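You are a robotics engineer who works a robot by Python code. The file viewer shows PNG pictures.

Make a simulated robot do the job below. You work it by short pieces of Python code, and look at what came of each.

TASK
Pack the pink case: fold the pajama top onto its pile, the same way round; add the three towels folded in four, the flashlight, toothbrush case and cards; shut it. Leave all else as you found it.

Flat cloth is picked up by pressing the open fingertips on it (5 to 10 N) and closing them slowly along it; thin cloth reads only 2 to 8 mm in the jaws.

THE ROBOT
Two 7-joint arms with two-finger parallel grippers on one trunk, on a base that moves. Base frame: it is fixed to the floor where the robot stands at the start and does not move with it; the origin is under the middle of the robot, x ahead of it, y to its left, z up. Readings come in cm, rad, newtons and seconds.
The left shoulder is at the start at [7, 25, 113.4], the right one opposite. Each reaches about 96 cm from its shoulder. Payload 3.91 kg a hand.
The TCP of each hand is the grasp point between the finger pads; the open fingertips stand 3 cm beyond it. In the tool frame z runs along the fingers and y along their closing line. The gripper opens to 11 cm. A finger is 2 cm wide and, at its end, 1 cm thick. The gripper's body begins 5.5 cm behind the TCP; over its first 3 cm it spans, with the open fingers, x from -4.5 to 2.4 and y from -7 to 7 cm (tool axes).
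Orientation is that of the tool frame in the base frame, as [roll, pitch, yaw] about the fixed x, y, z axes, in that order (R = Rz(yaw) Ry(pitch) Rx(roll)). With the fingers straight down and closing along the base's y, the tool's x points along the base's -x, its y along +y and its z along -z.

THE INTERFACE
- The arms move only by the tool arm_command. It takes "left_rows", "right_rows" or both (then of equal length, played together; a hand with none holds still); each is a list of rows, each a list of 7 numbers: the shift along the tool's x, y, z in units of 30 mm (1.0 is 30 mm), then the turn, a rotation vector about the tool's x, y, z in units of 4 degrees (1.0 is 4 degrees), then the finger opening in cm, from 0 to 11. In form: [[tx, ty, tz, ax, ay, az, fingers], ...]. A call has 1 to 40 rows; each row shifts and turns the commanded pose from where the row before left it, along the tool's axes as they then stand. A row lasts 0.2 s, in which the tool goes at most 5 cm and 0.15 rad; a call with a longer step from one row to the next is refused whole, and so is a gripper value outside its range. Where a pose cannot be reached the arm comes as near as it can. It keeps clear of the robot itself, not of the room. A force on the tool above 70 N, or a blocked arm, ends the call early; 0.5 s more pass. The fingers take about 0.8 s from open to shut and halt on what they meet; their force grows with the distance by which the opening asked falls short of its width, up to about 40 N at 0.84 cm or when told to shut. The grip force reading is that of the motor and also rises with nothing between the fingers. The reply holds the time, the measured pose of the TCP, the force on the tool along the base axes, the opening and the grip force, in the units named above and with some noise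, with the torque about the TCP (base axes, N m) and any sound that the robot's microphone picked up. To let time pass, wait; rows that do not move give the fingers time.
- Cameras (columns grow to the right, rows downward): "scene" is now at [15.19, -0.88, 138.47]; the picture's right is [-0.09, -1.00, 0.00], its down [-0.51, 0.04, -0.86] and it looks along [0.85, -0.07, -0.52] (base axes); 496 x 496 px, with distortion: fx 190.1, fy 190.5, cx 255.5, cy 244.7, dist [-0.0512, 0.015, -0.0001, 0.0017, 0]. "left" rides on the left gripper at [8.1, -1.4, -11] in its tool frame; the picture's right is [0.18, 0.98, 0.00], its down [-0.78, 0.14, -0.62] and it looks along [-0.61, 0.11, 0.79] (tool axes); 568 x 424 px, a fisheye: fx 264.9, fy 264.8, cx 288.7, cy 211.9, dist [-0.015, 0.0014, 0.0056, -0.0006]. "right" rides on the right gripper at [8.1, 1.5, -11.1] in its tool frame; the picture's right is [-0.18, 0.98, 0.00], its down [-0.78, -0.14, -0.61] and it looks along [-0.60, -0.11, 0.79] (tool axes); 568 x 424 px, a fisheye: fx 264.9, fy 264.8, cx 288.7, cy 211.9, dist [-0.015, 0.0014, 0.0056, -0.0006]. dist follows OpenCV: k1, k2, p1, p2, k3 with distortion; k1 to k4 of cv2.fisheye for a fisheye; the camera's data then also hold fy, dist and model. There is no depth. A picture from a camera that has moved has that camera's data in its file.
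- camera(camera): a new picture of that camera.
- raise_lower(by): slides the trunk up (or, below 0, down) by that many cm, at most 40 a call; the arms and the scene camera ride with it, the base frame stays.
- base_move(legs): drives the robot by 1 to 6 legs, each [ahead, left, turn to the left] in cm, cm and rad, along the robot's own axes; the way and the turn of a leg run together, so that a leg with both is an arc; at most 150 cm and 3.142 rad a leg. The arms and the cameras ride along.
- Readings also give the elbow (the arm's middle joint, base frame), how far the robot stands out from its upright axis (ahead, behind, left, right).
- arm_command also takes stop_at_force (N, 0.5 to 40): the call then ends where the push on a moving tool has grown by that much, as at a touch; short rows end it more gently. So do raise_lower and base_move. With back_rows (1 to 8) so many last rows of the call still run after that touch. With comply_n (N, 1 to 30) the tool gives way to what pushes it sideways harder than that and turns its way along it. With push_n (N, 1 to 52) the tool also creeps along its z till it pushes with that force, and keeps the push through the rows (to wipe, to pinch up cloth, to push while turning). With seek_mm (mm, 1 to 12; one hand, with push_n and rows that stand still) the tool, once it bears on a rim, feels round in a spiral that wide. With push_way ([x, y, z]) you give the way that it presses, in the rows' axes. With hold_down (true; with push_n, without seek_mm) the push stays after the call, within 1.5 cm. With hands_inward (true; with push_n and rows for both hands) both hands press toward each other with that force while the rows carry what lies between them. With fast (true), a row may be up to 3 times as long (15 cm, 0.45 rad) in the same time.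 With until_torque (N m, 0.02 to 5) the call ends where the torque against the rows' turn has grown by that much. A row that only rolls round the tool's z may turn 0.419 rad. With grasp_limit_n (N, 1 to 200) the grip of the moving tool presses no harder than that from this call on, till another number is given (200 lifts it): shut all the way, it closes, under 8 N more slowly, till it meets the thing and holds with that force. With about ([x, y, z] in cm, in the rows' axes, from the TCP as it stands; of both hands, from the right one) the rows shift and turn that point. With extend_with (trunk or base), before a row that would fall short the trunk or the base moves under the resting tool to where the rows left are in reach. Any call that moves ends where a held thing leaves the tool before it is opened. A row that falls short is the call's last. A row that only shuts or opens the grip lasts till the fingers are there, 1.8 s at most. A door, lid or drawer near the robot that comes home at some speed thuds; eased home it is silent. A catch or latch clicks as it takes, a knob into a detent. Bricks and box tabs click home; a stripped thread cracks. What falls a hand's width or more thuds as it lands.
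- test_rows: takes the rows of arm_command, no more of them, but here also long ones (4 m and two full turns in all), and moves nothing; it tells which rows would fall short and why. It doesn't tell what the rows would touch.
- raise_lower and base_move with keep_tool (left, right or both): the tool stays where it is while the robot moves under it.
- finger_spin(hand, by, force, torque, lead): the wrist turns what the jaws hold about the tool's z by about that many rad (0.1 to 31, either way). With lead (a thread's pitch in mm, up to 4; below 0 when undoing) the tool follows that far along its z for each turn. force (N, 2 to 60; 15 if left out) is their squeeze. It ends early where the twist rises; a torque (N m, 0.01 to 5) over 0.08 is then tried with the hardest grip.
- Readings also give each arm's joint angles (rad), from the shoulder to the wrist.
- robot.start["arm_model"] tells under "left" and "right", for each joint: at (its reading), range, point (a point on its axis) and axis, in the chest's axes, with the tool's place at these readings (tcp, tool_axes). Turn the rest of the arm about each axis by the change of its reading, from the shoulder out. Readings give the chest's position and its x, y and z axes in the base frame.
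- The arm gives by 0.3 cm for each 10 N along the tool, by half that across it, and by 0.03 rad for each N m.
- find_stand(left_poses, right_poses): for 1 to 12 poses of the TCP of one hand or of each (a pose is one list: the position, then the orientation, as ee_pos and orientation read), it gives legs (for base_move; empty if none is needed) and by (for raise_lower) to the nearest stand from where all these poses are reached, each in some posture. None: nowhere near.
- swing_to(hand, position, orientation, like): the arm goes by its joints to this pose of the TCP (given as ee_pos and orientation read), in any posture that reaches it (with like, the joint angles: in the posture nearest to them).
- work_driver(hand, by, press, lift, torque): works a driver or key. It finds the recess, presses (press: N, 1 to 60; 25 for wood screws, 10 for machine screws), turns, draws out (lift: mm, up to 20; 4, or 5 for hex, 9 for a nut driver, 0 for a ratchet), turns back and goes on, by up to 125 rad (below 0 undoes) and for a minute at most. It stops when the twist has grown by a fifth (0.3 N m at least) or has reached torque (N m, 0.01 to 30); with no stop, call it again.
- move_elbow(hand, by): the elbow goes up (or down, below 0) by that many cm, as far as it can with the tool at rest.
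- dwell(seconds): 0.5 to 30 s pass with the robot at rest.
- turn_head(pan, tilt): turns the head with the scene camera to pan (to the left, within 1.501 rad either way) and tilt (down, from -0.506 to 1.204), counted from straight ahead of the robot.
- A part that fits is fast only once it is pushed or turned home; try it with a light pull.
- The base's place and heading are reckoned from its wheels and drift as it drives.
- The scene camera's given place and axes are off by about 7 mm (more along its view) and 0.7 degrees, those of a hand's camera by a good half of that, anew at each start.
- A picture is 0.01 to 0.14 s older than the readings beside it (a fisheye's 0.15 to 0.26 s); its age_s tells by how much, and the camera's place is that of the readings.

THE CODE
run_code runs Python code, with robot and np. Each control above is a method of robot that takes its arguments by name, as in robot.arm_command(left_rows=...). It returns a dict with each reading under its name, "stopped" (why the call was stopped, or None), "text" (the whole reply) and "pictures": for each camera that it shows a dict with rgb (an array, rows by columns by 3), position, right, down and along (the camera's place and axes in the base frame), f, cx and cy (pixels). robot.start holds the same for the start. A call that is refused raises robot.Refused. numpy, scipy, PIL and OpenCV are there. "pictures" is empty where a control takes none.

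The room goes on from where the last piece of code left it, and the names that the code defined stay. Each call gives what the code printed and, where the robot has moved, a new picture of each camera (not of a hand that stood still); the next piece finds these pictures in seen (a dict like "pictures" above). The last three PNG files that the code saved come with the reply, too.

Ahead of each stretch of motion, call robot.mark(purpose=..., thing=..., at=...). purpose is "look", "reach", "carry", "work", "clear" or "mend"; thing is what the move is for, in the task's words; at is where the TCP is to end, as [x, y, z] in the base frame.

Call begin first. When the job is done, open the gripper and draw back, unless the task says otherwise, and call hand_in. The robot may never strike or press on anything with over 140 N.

Request:
begin()

```text
The code runs in /workdir/runs/start0.
time_s: 0.0
left_ee_pos: [54.86, 15.14, 110.92]
left_orientation: [3.142, 0.003, 3.136]
left_wrist_force: [0.0, 0.0, 0.0]
left_ft_torque: [0.0, 0.0, 0.0]
left_gripper_width: 10.99
left_grip_force: 0.1
left_joint angles: [1.923, 0.66, -1.588, 1.798, 1.883, -1.695, 1.15]
left_elbow: [37.81, 47.91, 124.81]
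right_ee_pos: [44.81, -22.64, 104.16]
right_orientation: [3.141, 0.005, 3.14]
right_wrist_force: [0.0, 0.0, 0.0]
right_ft_torque: [0.0, 0.0, 0.0]
right_gripper_width: 10.99
right_grip_force: 0.0
right_joint angles: [1.77, 0.967, -1.499, 2.199, -1.347, 1.691, -1.89]
right_elbow: [30.9, -56.8, 118.38]
trunk travel left (down, up): [-56.9, 37.1]
robot x, y, heading: [0.09, -0.33, -0.001]
stands out: [60.0, 29.0, 55.0, 64.0]
chest position: [0.44, -0.05, 113.41]
chest axes: [[1.0, 0.0, -0.0037], [0.0, 1.0, 0.0004], [0.0037, -0.0004, 1.0]]
head pan, tilt: [-0.086, 0.538]
at 0 s; pictures: scene, right, left
```

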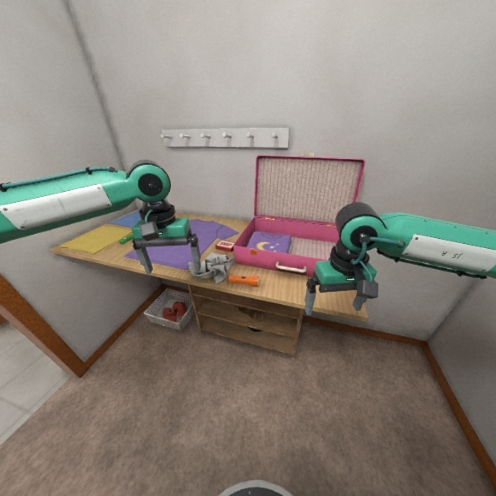

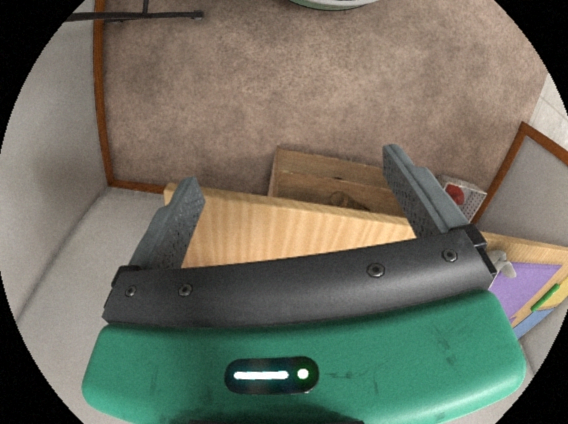

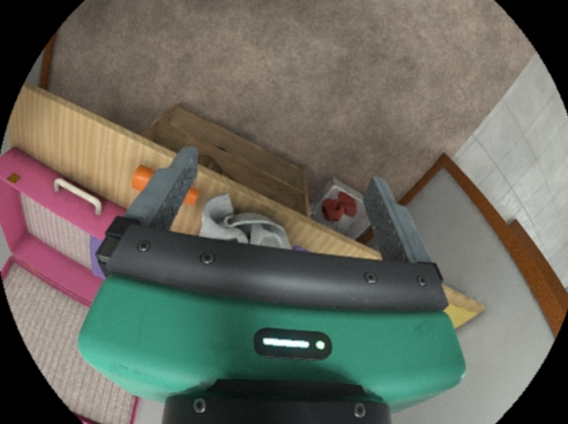

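```python
import cv2, json
from PIL import Image
from scipy.spatial.transform import Rotation as Rot
st=robot.start
print(st.keys())
for k,v in st['pictures'].items():
    print(k,{a:(b if a!='rgb' else b.shape) for a,b in v.items()})
print(st['arm_model'])
def crop(p,box,s=4,name='c.png'):
    im=Image.fromarray(p['rgb'] if isinstance(p,dict) else p).crop(box)
    im=im.resize((int(im.width*s),int(im.height*s)),Image.BICUBIC); im.save(name)
crop(st['pictures']['scene'],(40,140,390,350),4,'a.png')
```

```text
dict_keys(['stopped', 'text', 'time_s', 'left_ee_pos', 'left_orientation', 'left_wrist_force', 'left_ft_torque', 'left_gripper_width', 'left_grip_force', 'left_joint angles', 'left_elbow', 'right_ee_pos', 'right_orientation', 'right_wrist_force', 'right_ft_torque', 'right_gripper_width', 'right_grip_force', 'right_joint angles', 'right_elbow', 'trunk travel left (down, up)', 'robot x, y, heading', 'stands out', 'chest position', 'chest axes', 'head pan, tilt', 'pictures', 'arm_model'])
scene {'position': array([ 15.19,  -0.88, 138.47]), 'right': array([-0.0856, -0.9963,  0.    ]), 'down': array([-0.5133,  0.0441, -0.8571]), 'along': array([ 0.8539, -0.0733, -0.5152]), 'f': 190.1, 'cx': 255.5, 'cy': 244.7, 'fy': 190.5, 'dist': array([-0.0512,  0.015 , -0.0001,  0.0017,  0.    ]), 'model': 'radial', 'age_s': 0.112, 'rgb': (496, 496, 3)}
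right {'position': array([ 36.66, -21.16, 115.21]), 'right': array([ 1.811e-01,  9.835e-01, -8.000e-04]), 'down': array([ 0.7718, -0.1416,  0.6199]), 'along': array([ 0.6095, -0.1129, -0.7846]), 'f': 264.9, 'cx': 288.7, 'cy': 211.9, 'fy': 264.8, 'dist': array([-0.015 ,  0.0014,  0.0056, -0.0006]), 'model': 'fisheye', 'age_s': 0.234, 'rgb': (424, 568, 3)}
left {'position': array([ 46.74,  13.72, 121.84]), 'right': array([-0.1726,  0.985 , -0.0032]), 'down': array([0.7734, 0.1375, 0.6188]), 'along': array([ 0.61  ,  0.1043, -0.7855]), 'f': 264.9, 'cx': 288.7, 'cy': 211.9, 'fy': 264.8, 'dist': array([-0.015 ,  0.0014,  0.0056, -0.0006]), 'model': 'fisheye', 'age_s': 0.243, 'rgb': (424, 568, 3)}
{'left': {'at': [1.92405, 0.66008, -1.58912, 1.79769, 1.88234, -1.69559, 1.14982], 'range': [[-1.15192, 2.96706], [-0.40143, 2.56563], [-2.56563, 2.56563], [0.03491, 2.51327], [-2.86234, 2.86234], [-2.00713, 2.00713], [-3.00197, 3.00197]], 'point': [[6.58, 17.48, 0.05], [6.58, 25.04, 0.05], [15.46, 32.4, 3.36], [37.35, 47.99, 11.48], [43.78, 38.09, 13.65], [53.83, 15.26, 16.93], [53.89, 15.25, 11.43]], 'axis': [[0.0, -1.0, 0.0004], [-0.3495, 0.0003, 0.9369], [-0.7402, -0.6132, -0.2759], [0.3389, 0.0141, -0.9407], [-0.3994, 0.9075, -0.1303], [-0.9147, -0.404, -0.0097], [-0.0113, 0.0016, 0.9999]], 'slides': [False, False, False, False, False, False, False], 'tcp': [54.04, 15.23, -2.07], 'tool_axes': [[-0.9999, 0.0051, -0.0113], [0.0051, 1.0, -0.0015], [0.0113, -0.0016, -0.9999]]}, 'right': {'at': [1.77046, 0.96639, -1.49994, 2.19842, -1.34757, 1.69087, -1.88984], 'range': [[-1.15192, 2.96706], [-0.40143, 2.56563], [-2.56563, 2.56563], [0.03491, 2.51327], [-2.86234, 2.86234], [-2.00713, 2.00713], [-3.00197, 3.00197]], 'point': [[6.58, -17.4, 0.06], [6.58, -24.96, 0.07], [13.26, -34.83,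 1.45], [30.42, -56.74, 5.14], [35.94, -46.25, 7.05], [43.8, -22.54, 10.14], [43.86, -22.55, 4.64]], 'axis': [[0.0, -1.0, 0.0004], [0.202, -0.0004, -0.9794], [0.5566, -0.8228, 0.1151], [-0.2585, -0.0399, 0.9652], [0.3122, 0.9421, 0.1226], [-0.9487, 0.3159, -0.0117], [0.012, -0.0011, -0.9999]], 'slides': [False, False, False, False, False, False, False], 'tcp': [44.03, -22.57, -8.86], 'tool_axes': [[-0.9999, 0.0023, -0.012], [0.0023, 1.0, -0.0011], [0.012, -0.0011, -0.9999]]}}
at 0 s; pictures: a.png
```

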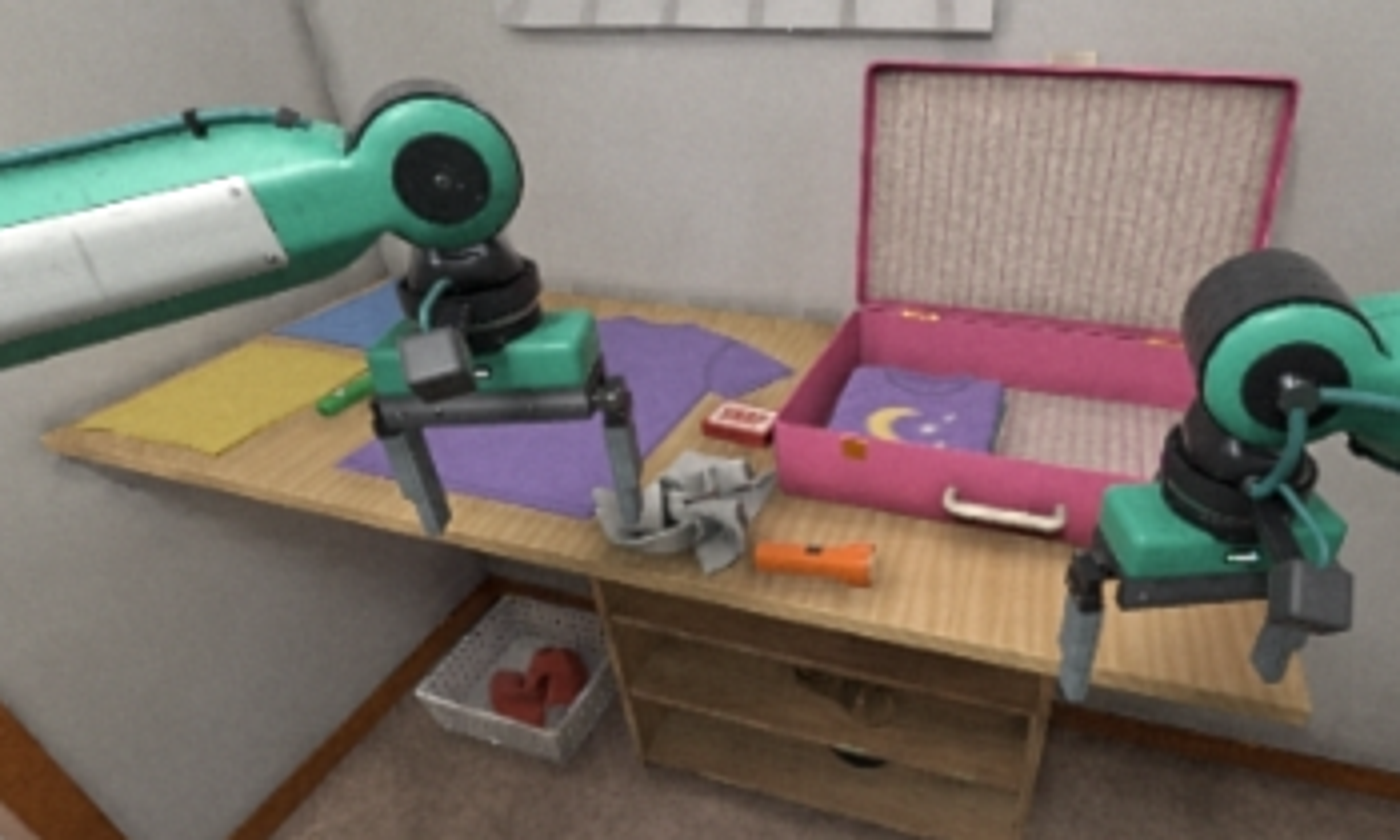

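```python
def grab(cam,n=6):
    ps=[robot.camera(camera=cam)['pictures'][cam] for _ in range(n)]
    p=dict(ps[-1]); p['rgb']=np.clip(np.mean([q['rgb'].astype(float) for q in ps],0),0,255).astype(np.uint8)
    return p
def K(p): return np.array([[p['f'],0,p['cx']],[0,p['fy'],p['cy']],[0,0,1.]])
def Rc(p): return np.array([p['right'],p['down'],p['along']],float)
def ray(p,uv):
    uv=np.array(uv,float).reshape(-1,1,2)
    if p['model']=='fisheye':
        n=cv2.fisheye.undistortPoints(uv,K(p),np.array(p['dist'],float))
    else:
        n=cv2.undistortPointsIter(uv,K(p),np.array(p['dist'],float),None,None,(cv2.TERM_CRITERIA_COUNT|cv2.TERM_CRITERIA_EPS,100,1e-9))
    n=n.reshape(-1,2); d=np.c_[n,np.ones(len(n))]@Rc(p)
    return d/np.linalg.norm(d,axis=1)[:,None]
def onz(p,uv,z):
    d=ray(p,uv); o=np.array(p['position'],float)
    t=(z-o[2])/d[:,2]; return (o+d*t[:,None]).squeeze()
def proj(p,P):
    P=np.array(P,float).reshape(-1,3); c=(P-np.array(p['position']))@Rc(p).T
    if p['model']=='fisheye':
        r=np.hypot(c[:,0],c[:,1])+1e-12; th=np.arctan2(r,c[:,2]); k=p['dist']
        td=th*(1+k[0]*th**2+k[1]*th**4+k[2]*th**6+k[3]*th**8)
        return np.c_[p['f']*td*c[:,0]/r+p['cx'],p['fy']*td*c[:,1]/r+p['cy']]
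    x=c[:,0]/c[:,2]; y=c[:,1]/c[:,2]; k1,k2,p1,p2,k3=p['dist']; r2=x*x+y*y
    f=1+k1*r2+k2*r2**2+k3*r2**3
    u=np.c_[p['f']*(x*f+2*p1*x*y+p2*(r2+2*x*x))+p['cx'],p['fy']*(y*f+p1*(r2+2*y*y)+2*p2*x*y)+p['cy']]
    u[c[:,2]<=0]=-1e4
    return u
def tri(*obs):
    A=np.zeros((3,3));b=np.zeros(3);L=[]
    for p,uv in obs:
        d=ray(p,uv)[0];o=np.array(p['position'],float);M=np.eye(3)-np.outer(d,d);A+=M;b+=M@o;L.append((M,o))
    X=np.linalg.solve(A,b); return X,[round(float(np.linalg.norm(M@(X-o))),2) for M,o in L]
def crop(p,box,s=4,name='c.png',grid=20):
    im=Image.fromarray(p['rgb'] if isinstance(p,dict) else p).crop(box)
    im=np.array(im.resize((int(im.width*s),int(im.height*s)),Image.BICUBIC))
    if grid:
        for u in range((box[0]//grid+1)*grid,box[2],grid):
            x=int((u-box[0]+.5)*s); cv2.line(im,(x,0),(x,8),(255,255,0),1); cv2.putText(im,str(u),(x-12,20),0,.4,(255,255,0),1)
        for v in range((box[1]//grid+1)*grid,box[3],grid):
            y=int((v-box[1]+.5)*s); cv2.line(im,(0,y),(8,y),(255,255,0),1); cv2.putText(im,str(v),(10,y+4),0,.4,(255,255,0),1)
    Image.fromarray(im).save(name)
np.set_printoptions(precision=2,suppress=True,linewidth=150)
S0=grab('scene');L0=grab('left');R0=grab('right')
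crop(S0,(180,140,390,330),6,'a.png',10)
crop(L0,(0,60,320,424),3,'b.png')
crop(R0,(140,100,568,360),3,'c.png')
```

```text
at 0 s; pictures: a.png, b.png, c.png
```

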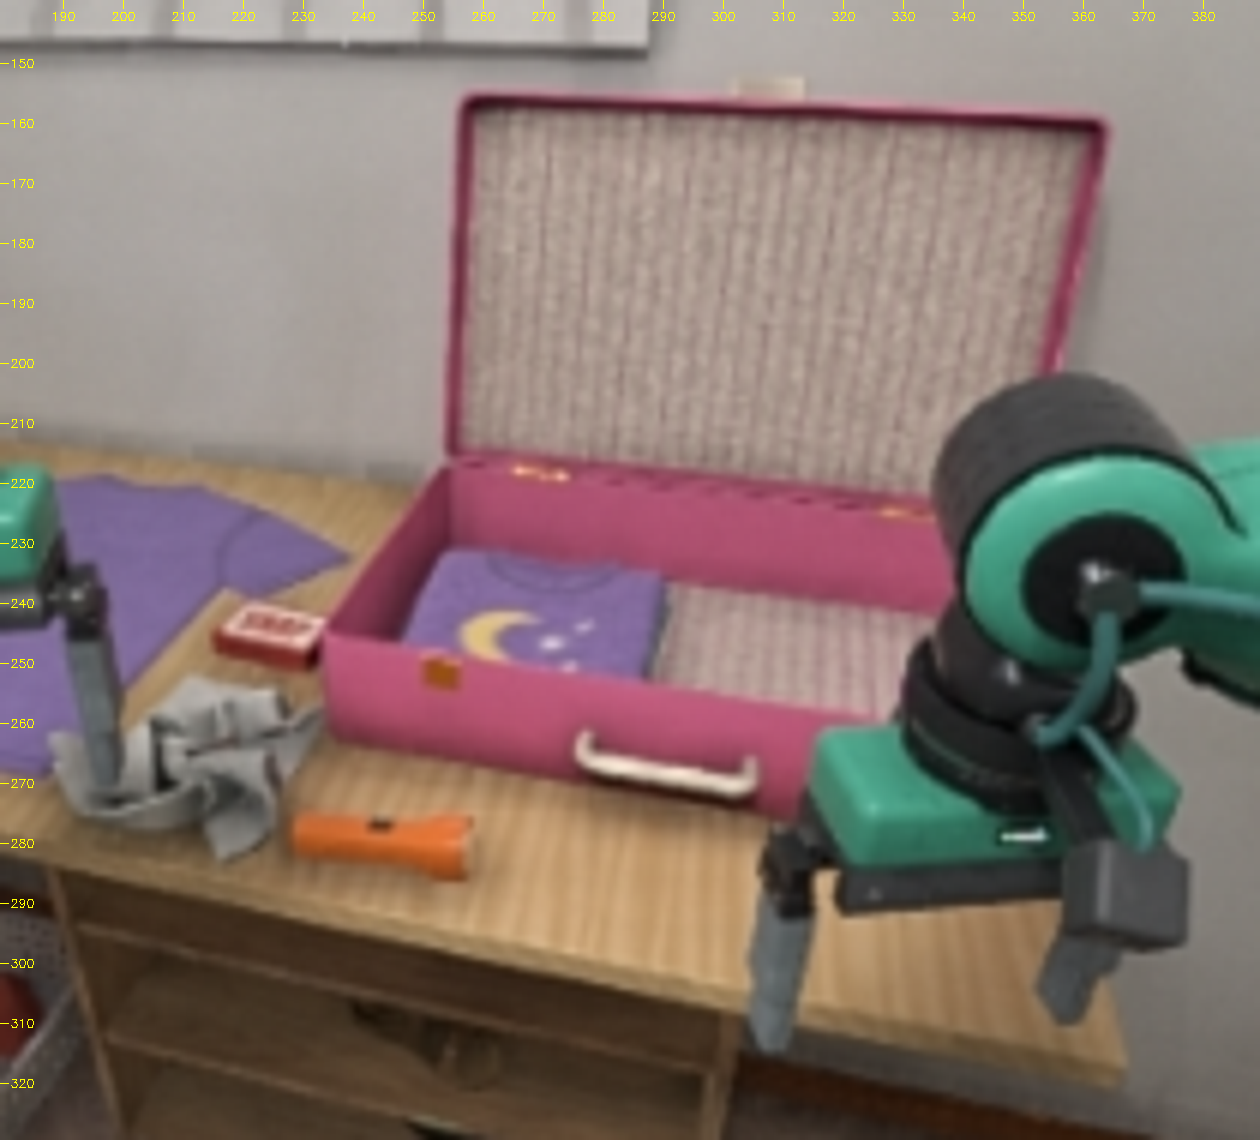

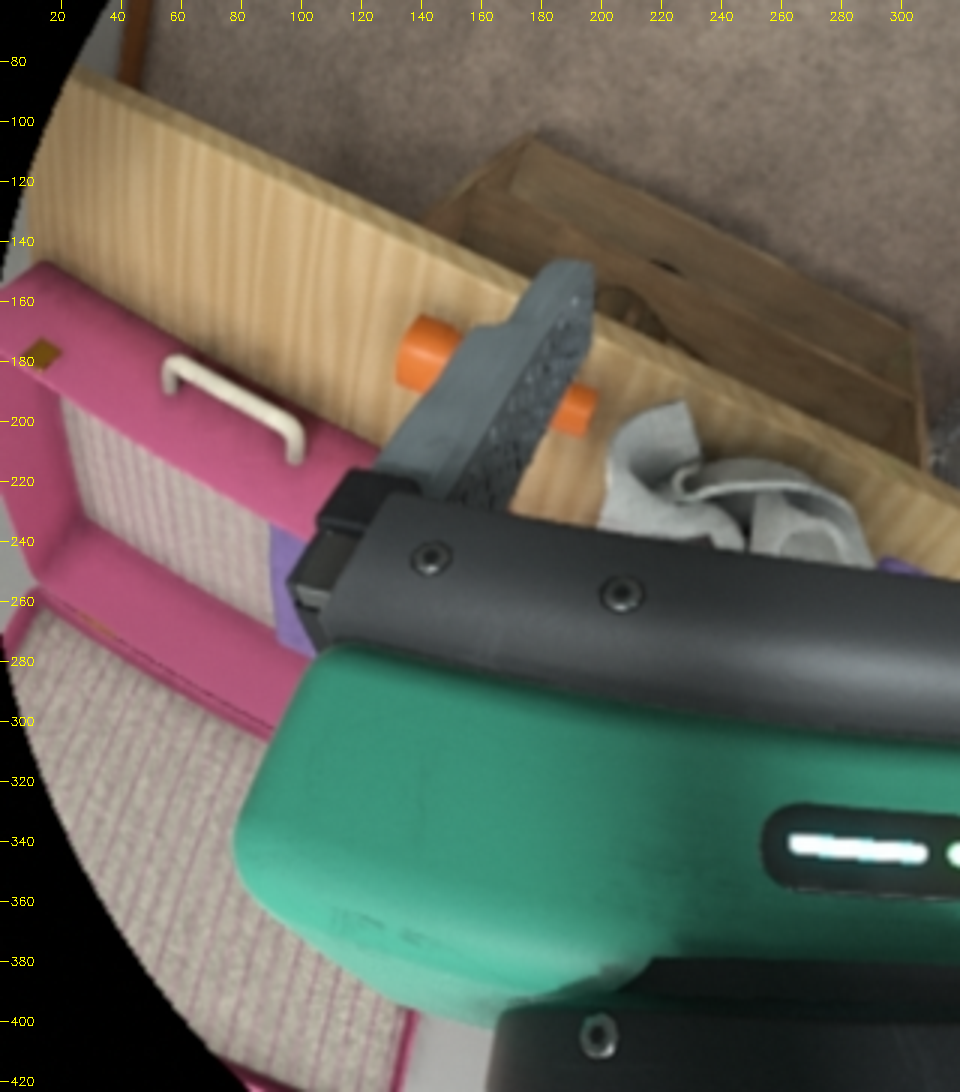

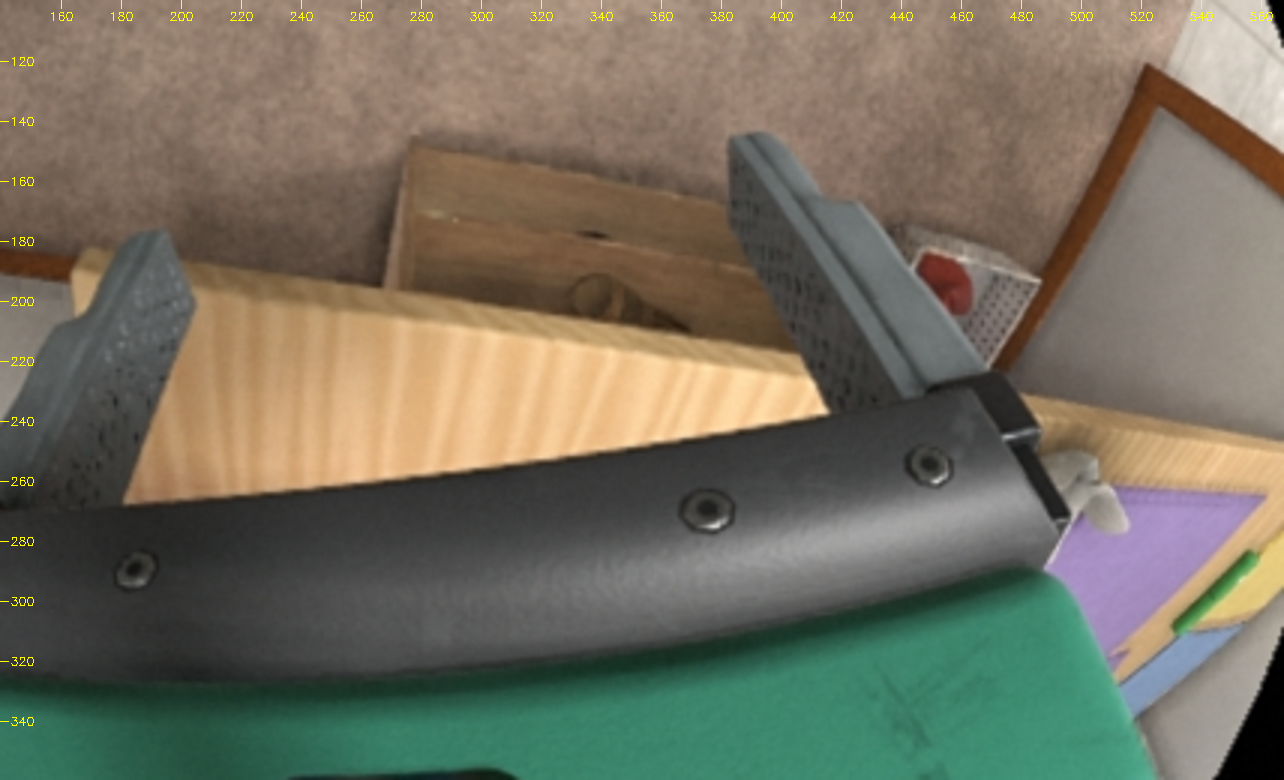

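```python
print('desk right front corner',tri((S0,(367,316.5)),(R0,(163.5,189))))
print('desk left front corner',tri((S0,(50.5,249)),(L0,(485,309))))
print('towel corner',tri((S0,(216,282.5)),(L0,(228,193))))
print('flash tail',tri((S0,(228.5,279)),(L0,(197,197))))
print('shirt hem L',tri((S0,(123,256)),(R0,(562,264))))
print('handle L',tri((S0,(277,262.5)),(L0,(98,213))))
print('handle R',tri((S0,(304.5,266.5)),(L0,(56,189))))
print('shelf floor',onz(S0,(295,356),0),onz(R0,(278,147),0),onz(L0,(178,105),0))
def ortho(p,z,x0,x1,y0,y1,s=6,name=None,T=None,grid=10):
    xs=x1-(np.arange(int((x1-x0)*s))+.5)/s; ys=y1-(np.arange(int((y1-y0)*s))+.5)/s
    Y,X=np.meshgrid(ys,xs); P=np.c_[X.ravel(),Y.ravel(),np.full(X.size,z)]
    if T is not None: P=T(P)
    uv=proj(p,P).astype(np.float32).reshape(X.shape+(2,))
    im=cv2.remap(p['rgb'],uv[...,0],uv[...,1],cv2.INTER_CUBIC)
    if name:
        o=im.copy()
        if grid:
            for x in range(int(np.ceil(x0/grid))*grid,int(x1)+1,grid):
                r=int((x1-x)*s); cv2.line(o,(0,r),(o.shape[1],r),(255,255,255),1)
            for y in range(int(np.ceil(y0/grid))*grid,int(y1)+1,grid):
                c=int((y1-y)*s); cv2.line(o,(c,0),(c,o.shape[0]),(255,255,255),1)
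            o=cv2.addWeighted(o,.25,im,.75,0)
            for x in range(int(np.ceil(x0/grid))*grid,int(x1)+1,grid): cv2.putText(o,str(x),(2,int((x1-x)*s)+4),0,.45,(255,255,0),1)
            for y in range(int(np.ceil(y0/grid))*grid,int(y1)+1,grid): cv2.putText(o,str(y),(int((y1-y)*s)-10,12),0,.45,(255,255,0),1)
        Image.fromarray(o).save(name)
    return im
_=ortho(S0,75,50,190,-80,130,6,'a.png')
```

```text
desk right front corner (array([ 49.82, -38.63,  90.2 ]), [0.43, 0.43])
desk left front corner (array([123.27, 120.68,  76.54]), [0.22, 0.22])
towel corner (array([68.39,  8.88, 91.27]), [0.24, 0.24])
flash tail (array([69.48,  4.36, 91.72]), [0.25, 0.25])
shirt hem L (array([97.63, 59.09, 85.45]), [0.08, 0.08])
handle L (array([ 75.02, -14.51,  93.43]), [0.25, 0.25])
handle R (array([ 71.83, -24.73,  92.96]), [0.44, 0.44])
shelf floor [ 86.88 -35.61   0.  ] [ 86.76 -35.63   0.  ] [ 85.19 -34.97   0.  ]
at 0 s; pictures: a.png
```

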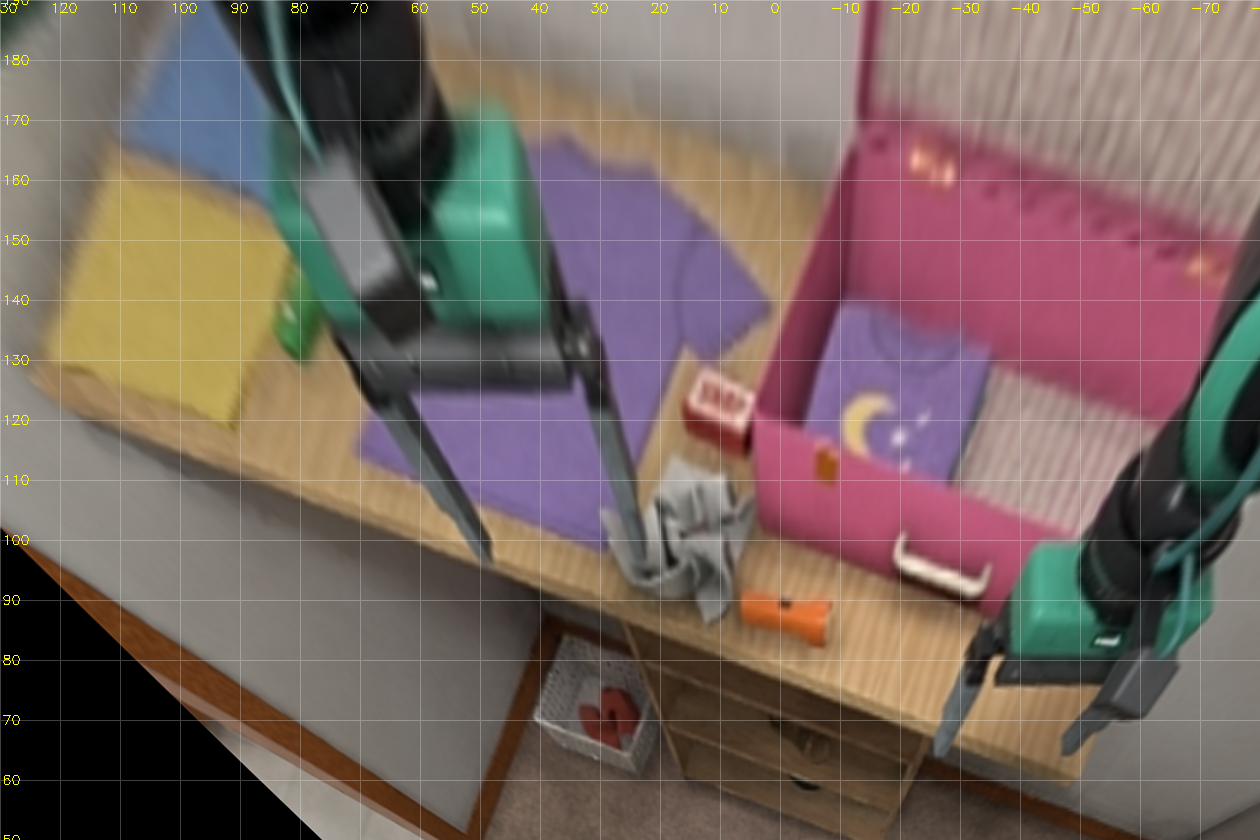

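```python
_=ortho(S0,90,40,160,-60,110,7,'a.png')
print(onz(S0,[(367,316.5),(50.5,249),(254,285),(123,256)],90))
print(onz(R0,[(163.5,189),(300,211),(400,223),(500,243),(560,253)],90))
print(onz(L0,[(25,90),(160,157),(300,227),(485,309)],90))
print('floor',onz(S0,[(80,376),(165,291),(425,345),(494,455),(0,315)],0))
```

```text
[[ 49.91 -38.27  90.  ]
 [100.13  94.58  90.  ]
 [ 67.05  -4.77  90.  ]
 [ 90.7   54.    90.  ]]
[[ 49.93 -39.29  90.  ]
 [ 56.35 -23.42  90.  ]
 [ 60.8  -10.45  90.  ]
 [ 70.17  11.45  90.  ]
 [ 81.63  40.22  90.  ]]
[[ 53.52 -30.21  90.  ]
 [ 64.79  -2.04  90.  ]
 [ 74.19  20.27  90.  ]
 [100.24  88.56  90.  ]]
floor [[  84.25  112.07    0.  ]
 [ 161.62   79.11    0.  ]
 [  84.81 -137.28    0.  ]
 [  30.85 -121.83    0.  ]
 [ 142.11  219.99    0.  ]]
at 0 s; pictures: a.png
```

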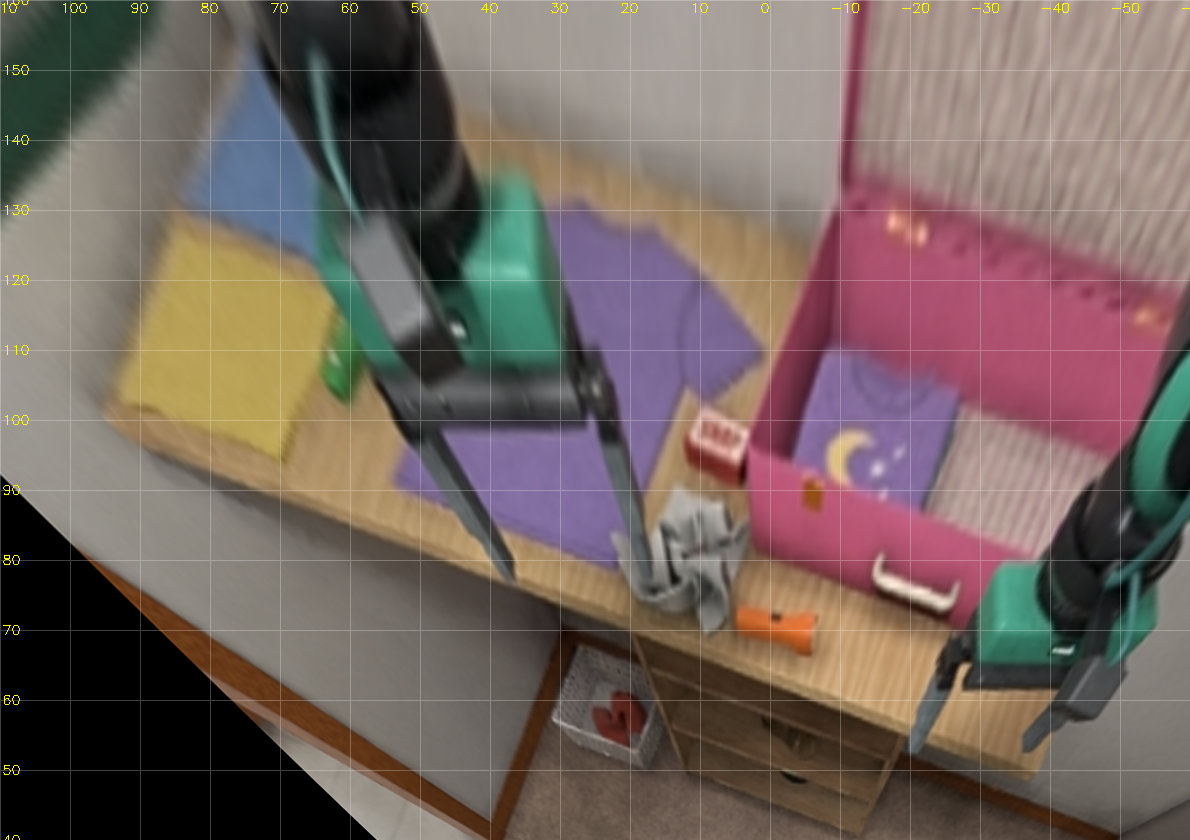

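```python
class Fr:
    def __init__(s,O,a): s.O=np.array([O[0],O[1],0.]); s.a=a; s.R=Rot.from_euler('z',a).as_matrix()
    def b(s,P): return np.array(P,float)@s.R.T+s.O
    def d(s,P): return (np.array(P,float)-s.O)@s.R
D=Fr((49.9,-38.5),-0.365)
ZT=90.
cur=dict(st)
def upd(r,show=True):
    global cur
    cur={**cur,**r}
    if show: rep(r)
    return r
def pose(h): return np.array(cur[h+'_ee_pos'],float),Rot.from_euler('xyz',cur[h+'_orientation']).as_matrix()
def rep(r=None):
    r=r or cur
    s='t=%.1f stopped=%s'%(cur['time_s'],r.get('stopped'))
    for h in('left','right'):
        p,R=pose(h); s+='\n %s uvz=%s z=%s y=%s F=%s w=%.2f g=%.1f q=%s el=%s'%(h[0],D.d(p),D.R.T@R[:,2],D.R.T@R[:,1],np.array(cur[h+'_wrist_force'])@D.R,cur[h+'_gripper_width'],cur[h+'_grip_force'],np.array(cur[h+'_joint angles']),D.d(cur[h+'_elbow']).round(0))
    b=cur['robot x, y, heading']; s+='\n base uv=%s h=%.3f chestz=%.1f out=%s'%(D.d([b[0],b[1],0])[:2],b[2]-D.a,cur['chest position'][2],cur['stands out'])
    extra=[l for l in r.get('text','').split('\n') if not any(l.startswith(k) for k in ('time_s','left_','right_','trunk travel','robot x','stands out','chest ','head pan'))]
    print(s); 
    if extra: print(' >',' | '.join(extra))
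def ori(yaw=0,tilt=0,tdir=0):
    # desk frame; yaw (deg): 0 = closing along v, camera toward robot; tilt (deg): fingertips lean toward direction tdir (deg, 0=+u)
    R=Rot.from_euler('z',yaw,degrees=True).as_matrix()@np.diag([-1.,1,-1])
    a=np.radians(tdir); ax=np.array([np.sin(a),-np.cos(a),0])
    return Rot.from_rotvec(ax*np.radians(tilt)).as_matrix()@R
def leg_to(u,v,h=0):
    b=cur['robot x, y, heading']; P=D.b([u,v,0]); th=D.a+h-b[2]
    d=Rot.from_euler('z',-b[2]).as_matrix()[:2,:2]@(P[:2]-np.array(b[:2]))
    if abs(th)>1e-4:
        V=np.array([[np.sin(th),-(1-np.cos(th))],[1-np.cos(th),np.sin(th)]])/th; d=np.linalg.solve(V,d)
    return [float(d[0]),float(d[1]),float(th)]
def top(p,z=None,box=(-10,70,-10,150),s=8,name='a.png',grid=10):
    return ortho(p,ZT if z is None else z,box[0],box[1],box[2],box[3],s,name,T=D.b,grid=grid)
def dz(p,uv,z=None): return D.d(onz(p,uv,ZT if z is None else z))
def P6(p,R): return [float(x) for x in D.b(p)]+[float(x) for x in Rot.from_matrix(D.R@R).as_euler('xyz')]
_=top(S0)
rep()
print(leg_to(-35,84))
for z in (20,30,40): print(onz(S0,[(255,480),(220,493),(292,493)],z))
print(robot.find_stand(left_poses=[P6([45,108,93],ori(0)),P6([8,100,93],ori(0)),P6([52,92,93],ori(0))],right_poses=[P6([45,60,93],ori(0)),P6([8,68,93],ori(0)),P6([52,76,93],ori(0))]))
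```

```text
t=0.0 stopped=None
 l uvz=[-14.51  51.88 110.92] z=[ 0.  0. -1.] y=[-0.35  0.94 -0.  ] F=[0. 0. 0.] w=10.99 g=0.1 q=[ 1.92  0.66 -1.59  1.8   1.88 -1.7   1.15] el=[-42.  76. 125.]
 r uvz=[-10.42  13.   104.16] z=[ 0.  0. -1.] y=[-0.36  0.93  0.  ] F=[0. 0. 0.] w=10.99 g=0.0 q=[ 1.77  0.97 -1.5   2.2  -1.35  1.69 -1.89] el=[-11. -24. 118.]
 base uv=[-60.15  17.88] h=0.364 chestz=113.4 out=[60.0, 29.0, 55.0, 64.0]
[36.909709700927465, 60.814494804463905, -0.364]
[[ 29.15  -1.66  20.  ]
 [ 27.21  12.12  20.  ]
 [ 24.91 -15.65  20.  ]]
[[ 27.97  -1.59  30.  ]
 [ 26.2   11.03  30.  ]
 [ 24.09 -14.4   30.  ]]
[[ 26.79  -1.52  40.  ]
 [ 25.18   9.93  40.  ]
 [ 23.27 -13.16  40.  ]]
{'stopped': None, 'text': 'legs: [[75.0, 30.0, 0.0], [0.0, 0.0, -0.262]]\nby: 30.0', 'legs': [[75.0, 30.0, 0.0], [0.0, 0.0, -0.262]], 'by': 30.0, 'pictures': {}}
at 0 s; pictures: scene, a.png
```

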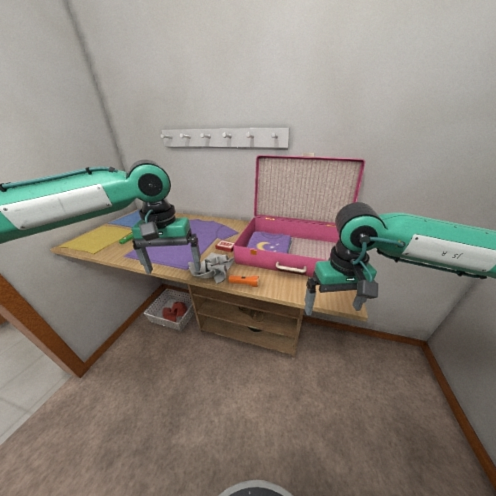

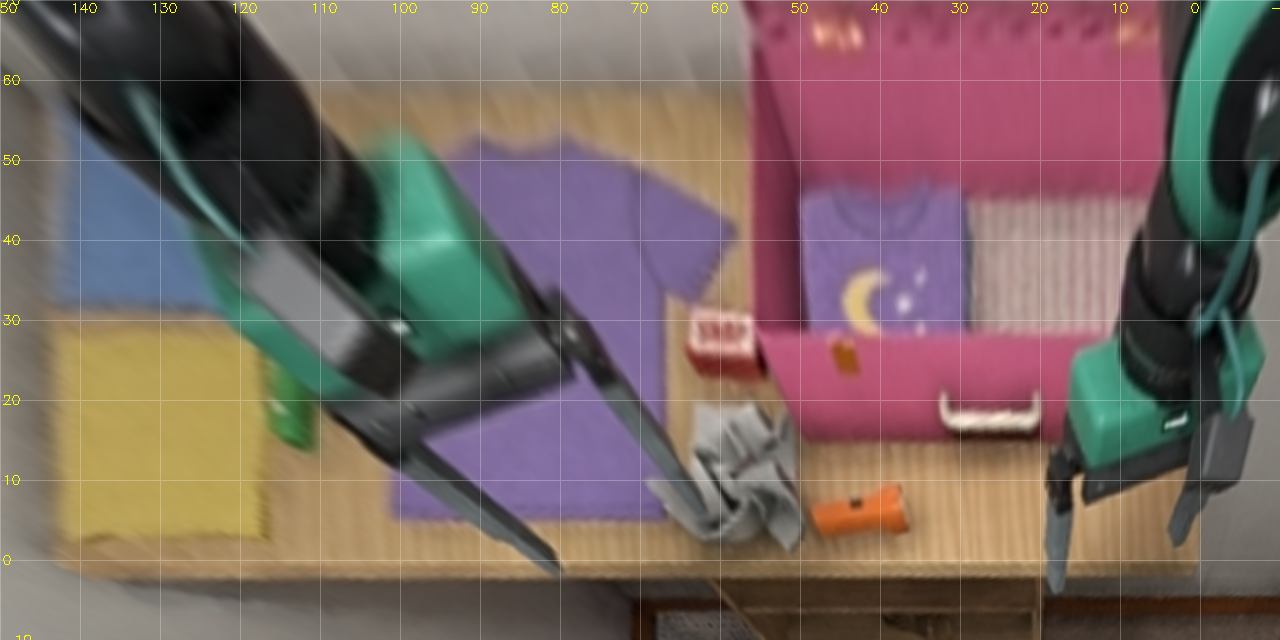

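```python
def mark(purpose,thing,at): robot.mark(purpose=purpose,thing=thing,at=[float(x) for x in D.b(at)])
mark('reach','pajama top',[14,61,119])
upd(robot.raise_lower(by=15),False)
upd(robot.base_move(legs=[leg_to(-31,84)]))
upd(robot.turn_head(pan=0.0,tilt=0.95),False)
S1=grab('scene')
_=top(S1)
crop(S1,(60,100,460,360),3.2,'b.png')
```

```text
t=6.6 stopped=None
 l uvz=[ 22.11 100.   125.96] z=[ 0.  0. -1.] y=[-0.  1.  0.] F=[-0.06 -0.13  0.2 ] w=10.99 g=0.0 q=[ 1.92  0.66 -1.59  1.8   1.88 -1.7   1.15] el=[  5. 133. 140.]
 r uvz=[ 12.29  62.18 119.21] z=[ 0. -0. -1.] y=[-0.  1. -0.] F=[ 0.13 -0.06  0.  ] w=10.99 g=0.0 q=[ 1.77  0.97 -1.5   2.2  -1.35  1.69 -1.89] el=[ -1.  28. 133.]
 base uv=[-32.55  84.68] h=0.011 chestz=128.4 out=[60.0, 29.0, 55.0, 64.0]
at 8 s; pictures: scene, right, left, a.png, b.png
```

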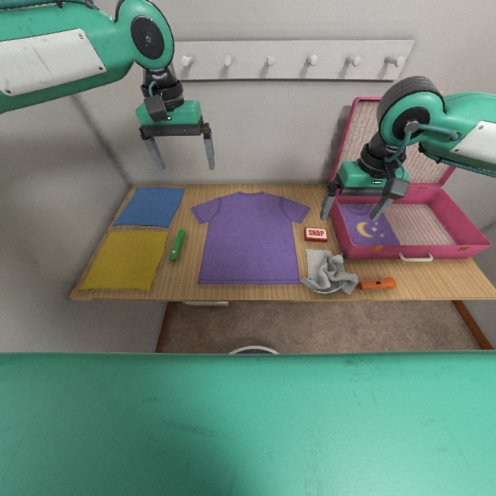

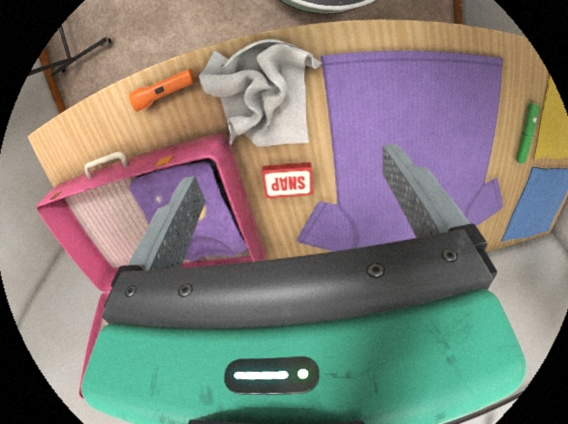

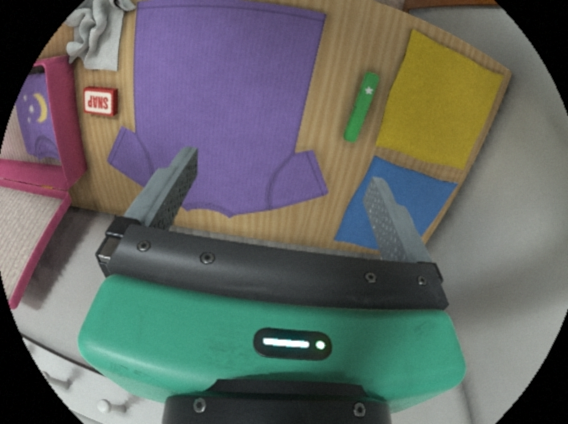

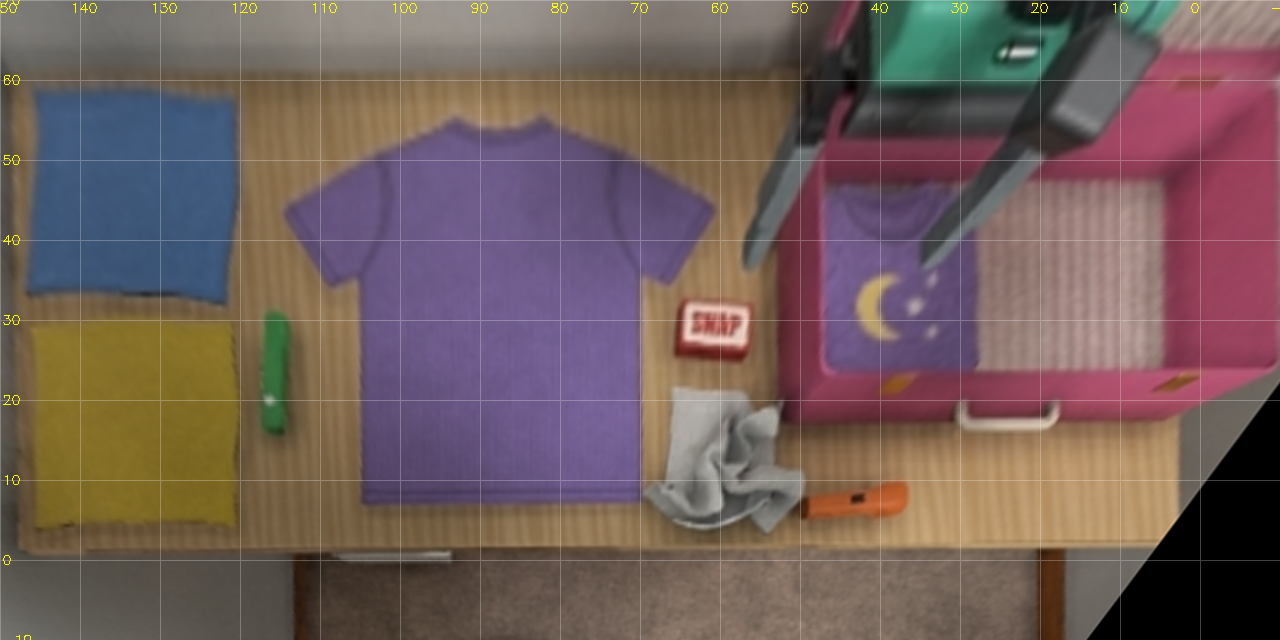

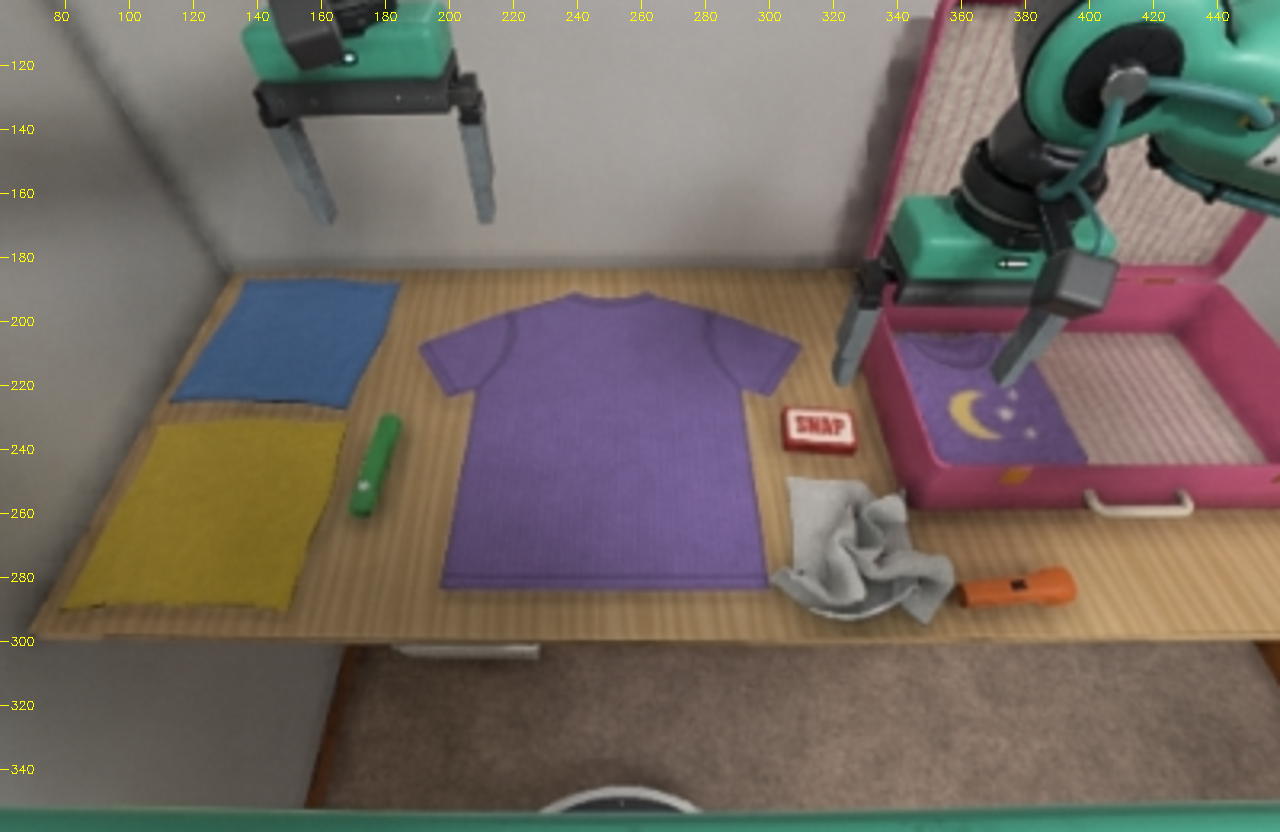

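```python
L1=grab('left');R1=grab('right')
_=top(L1,name='a.png'); _=top(R1,name='b.png')
crop(R1,(20,10,360,300),3.6,'c.png')
print(D.d(S1['position']),D.d(L1['position']),D.d(R1['position']))
```

```text
[-19.29  84.62 149.86] [ 14.09  98.59 136.82] [  4.22  63.65 130.22]
at 8 s; pictures: a.png, b.png, c.png
```

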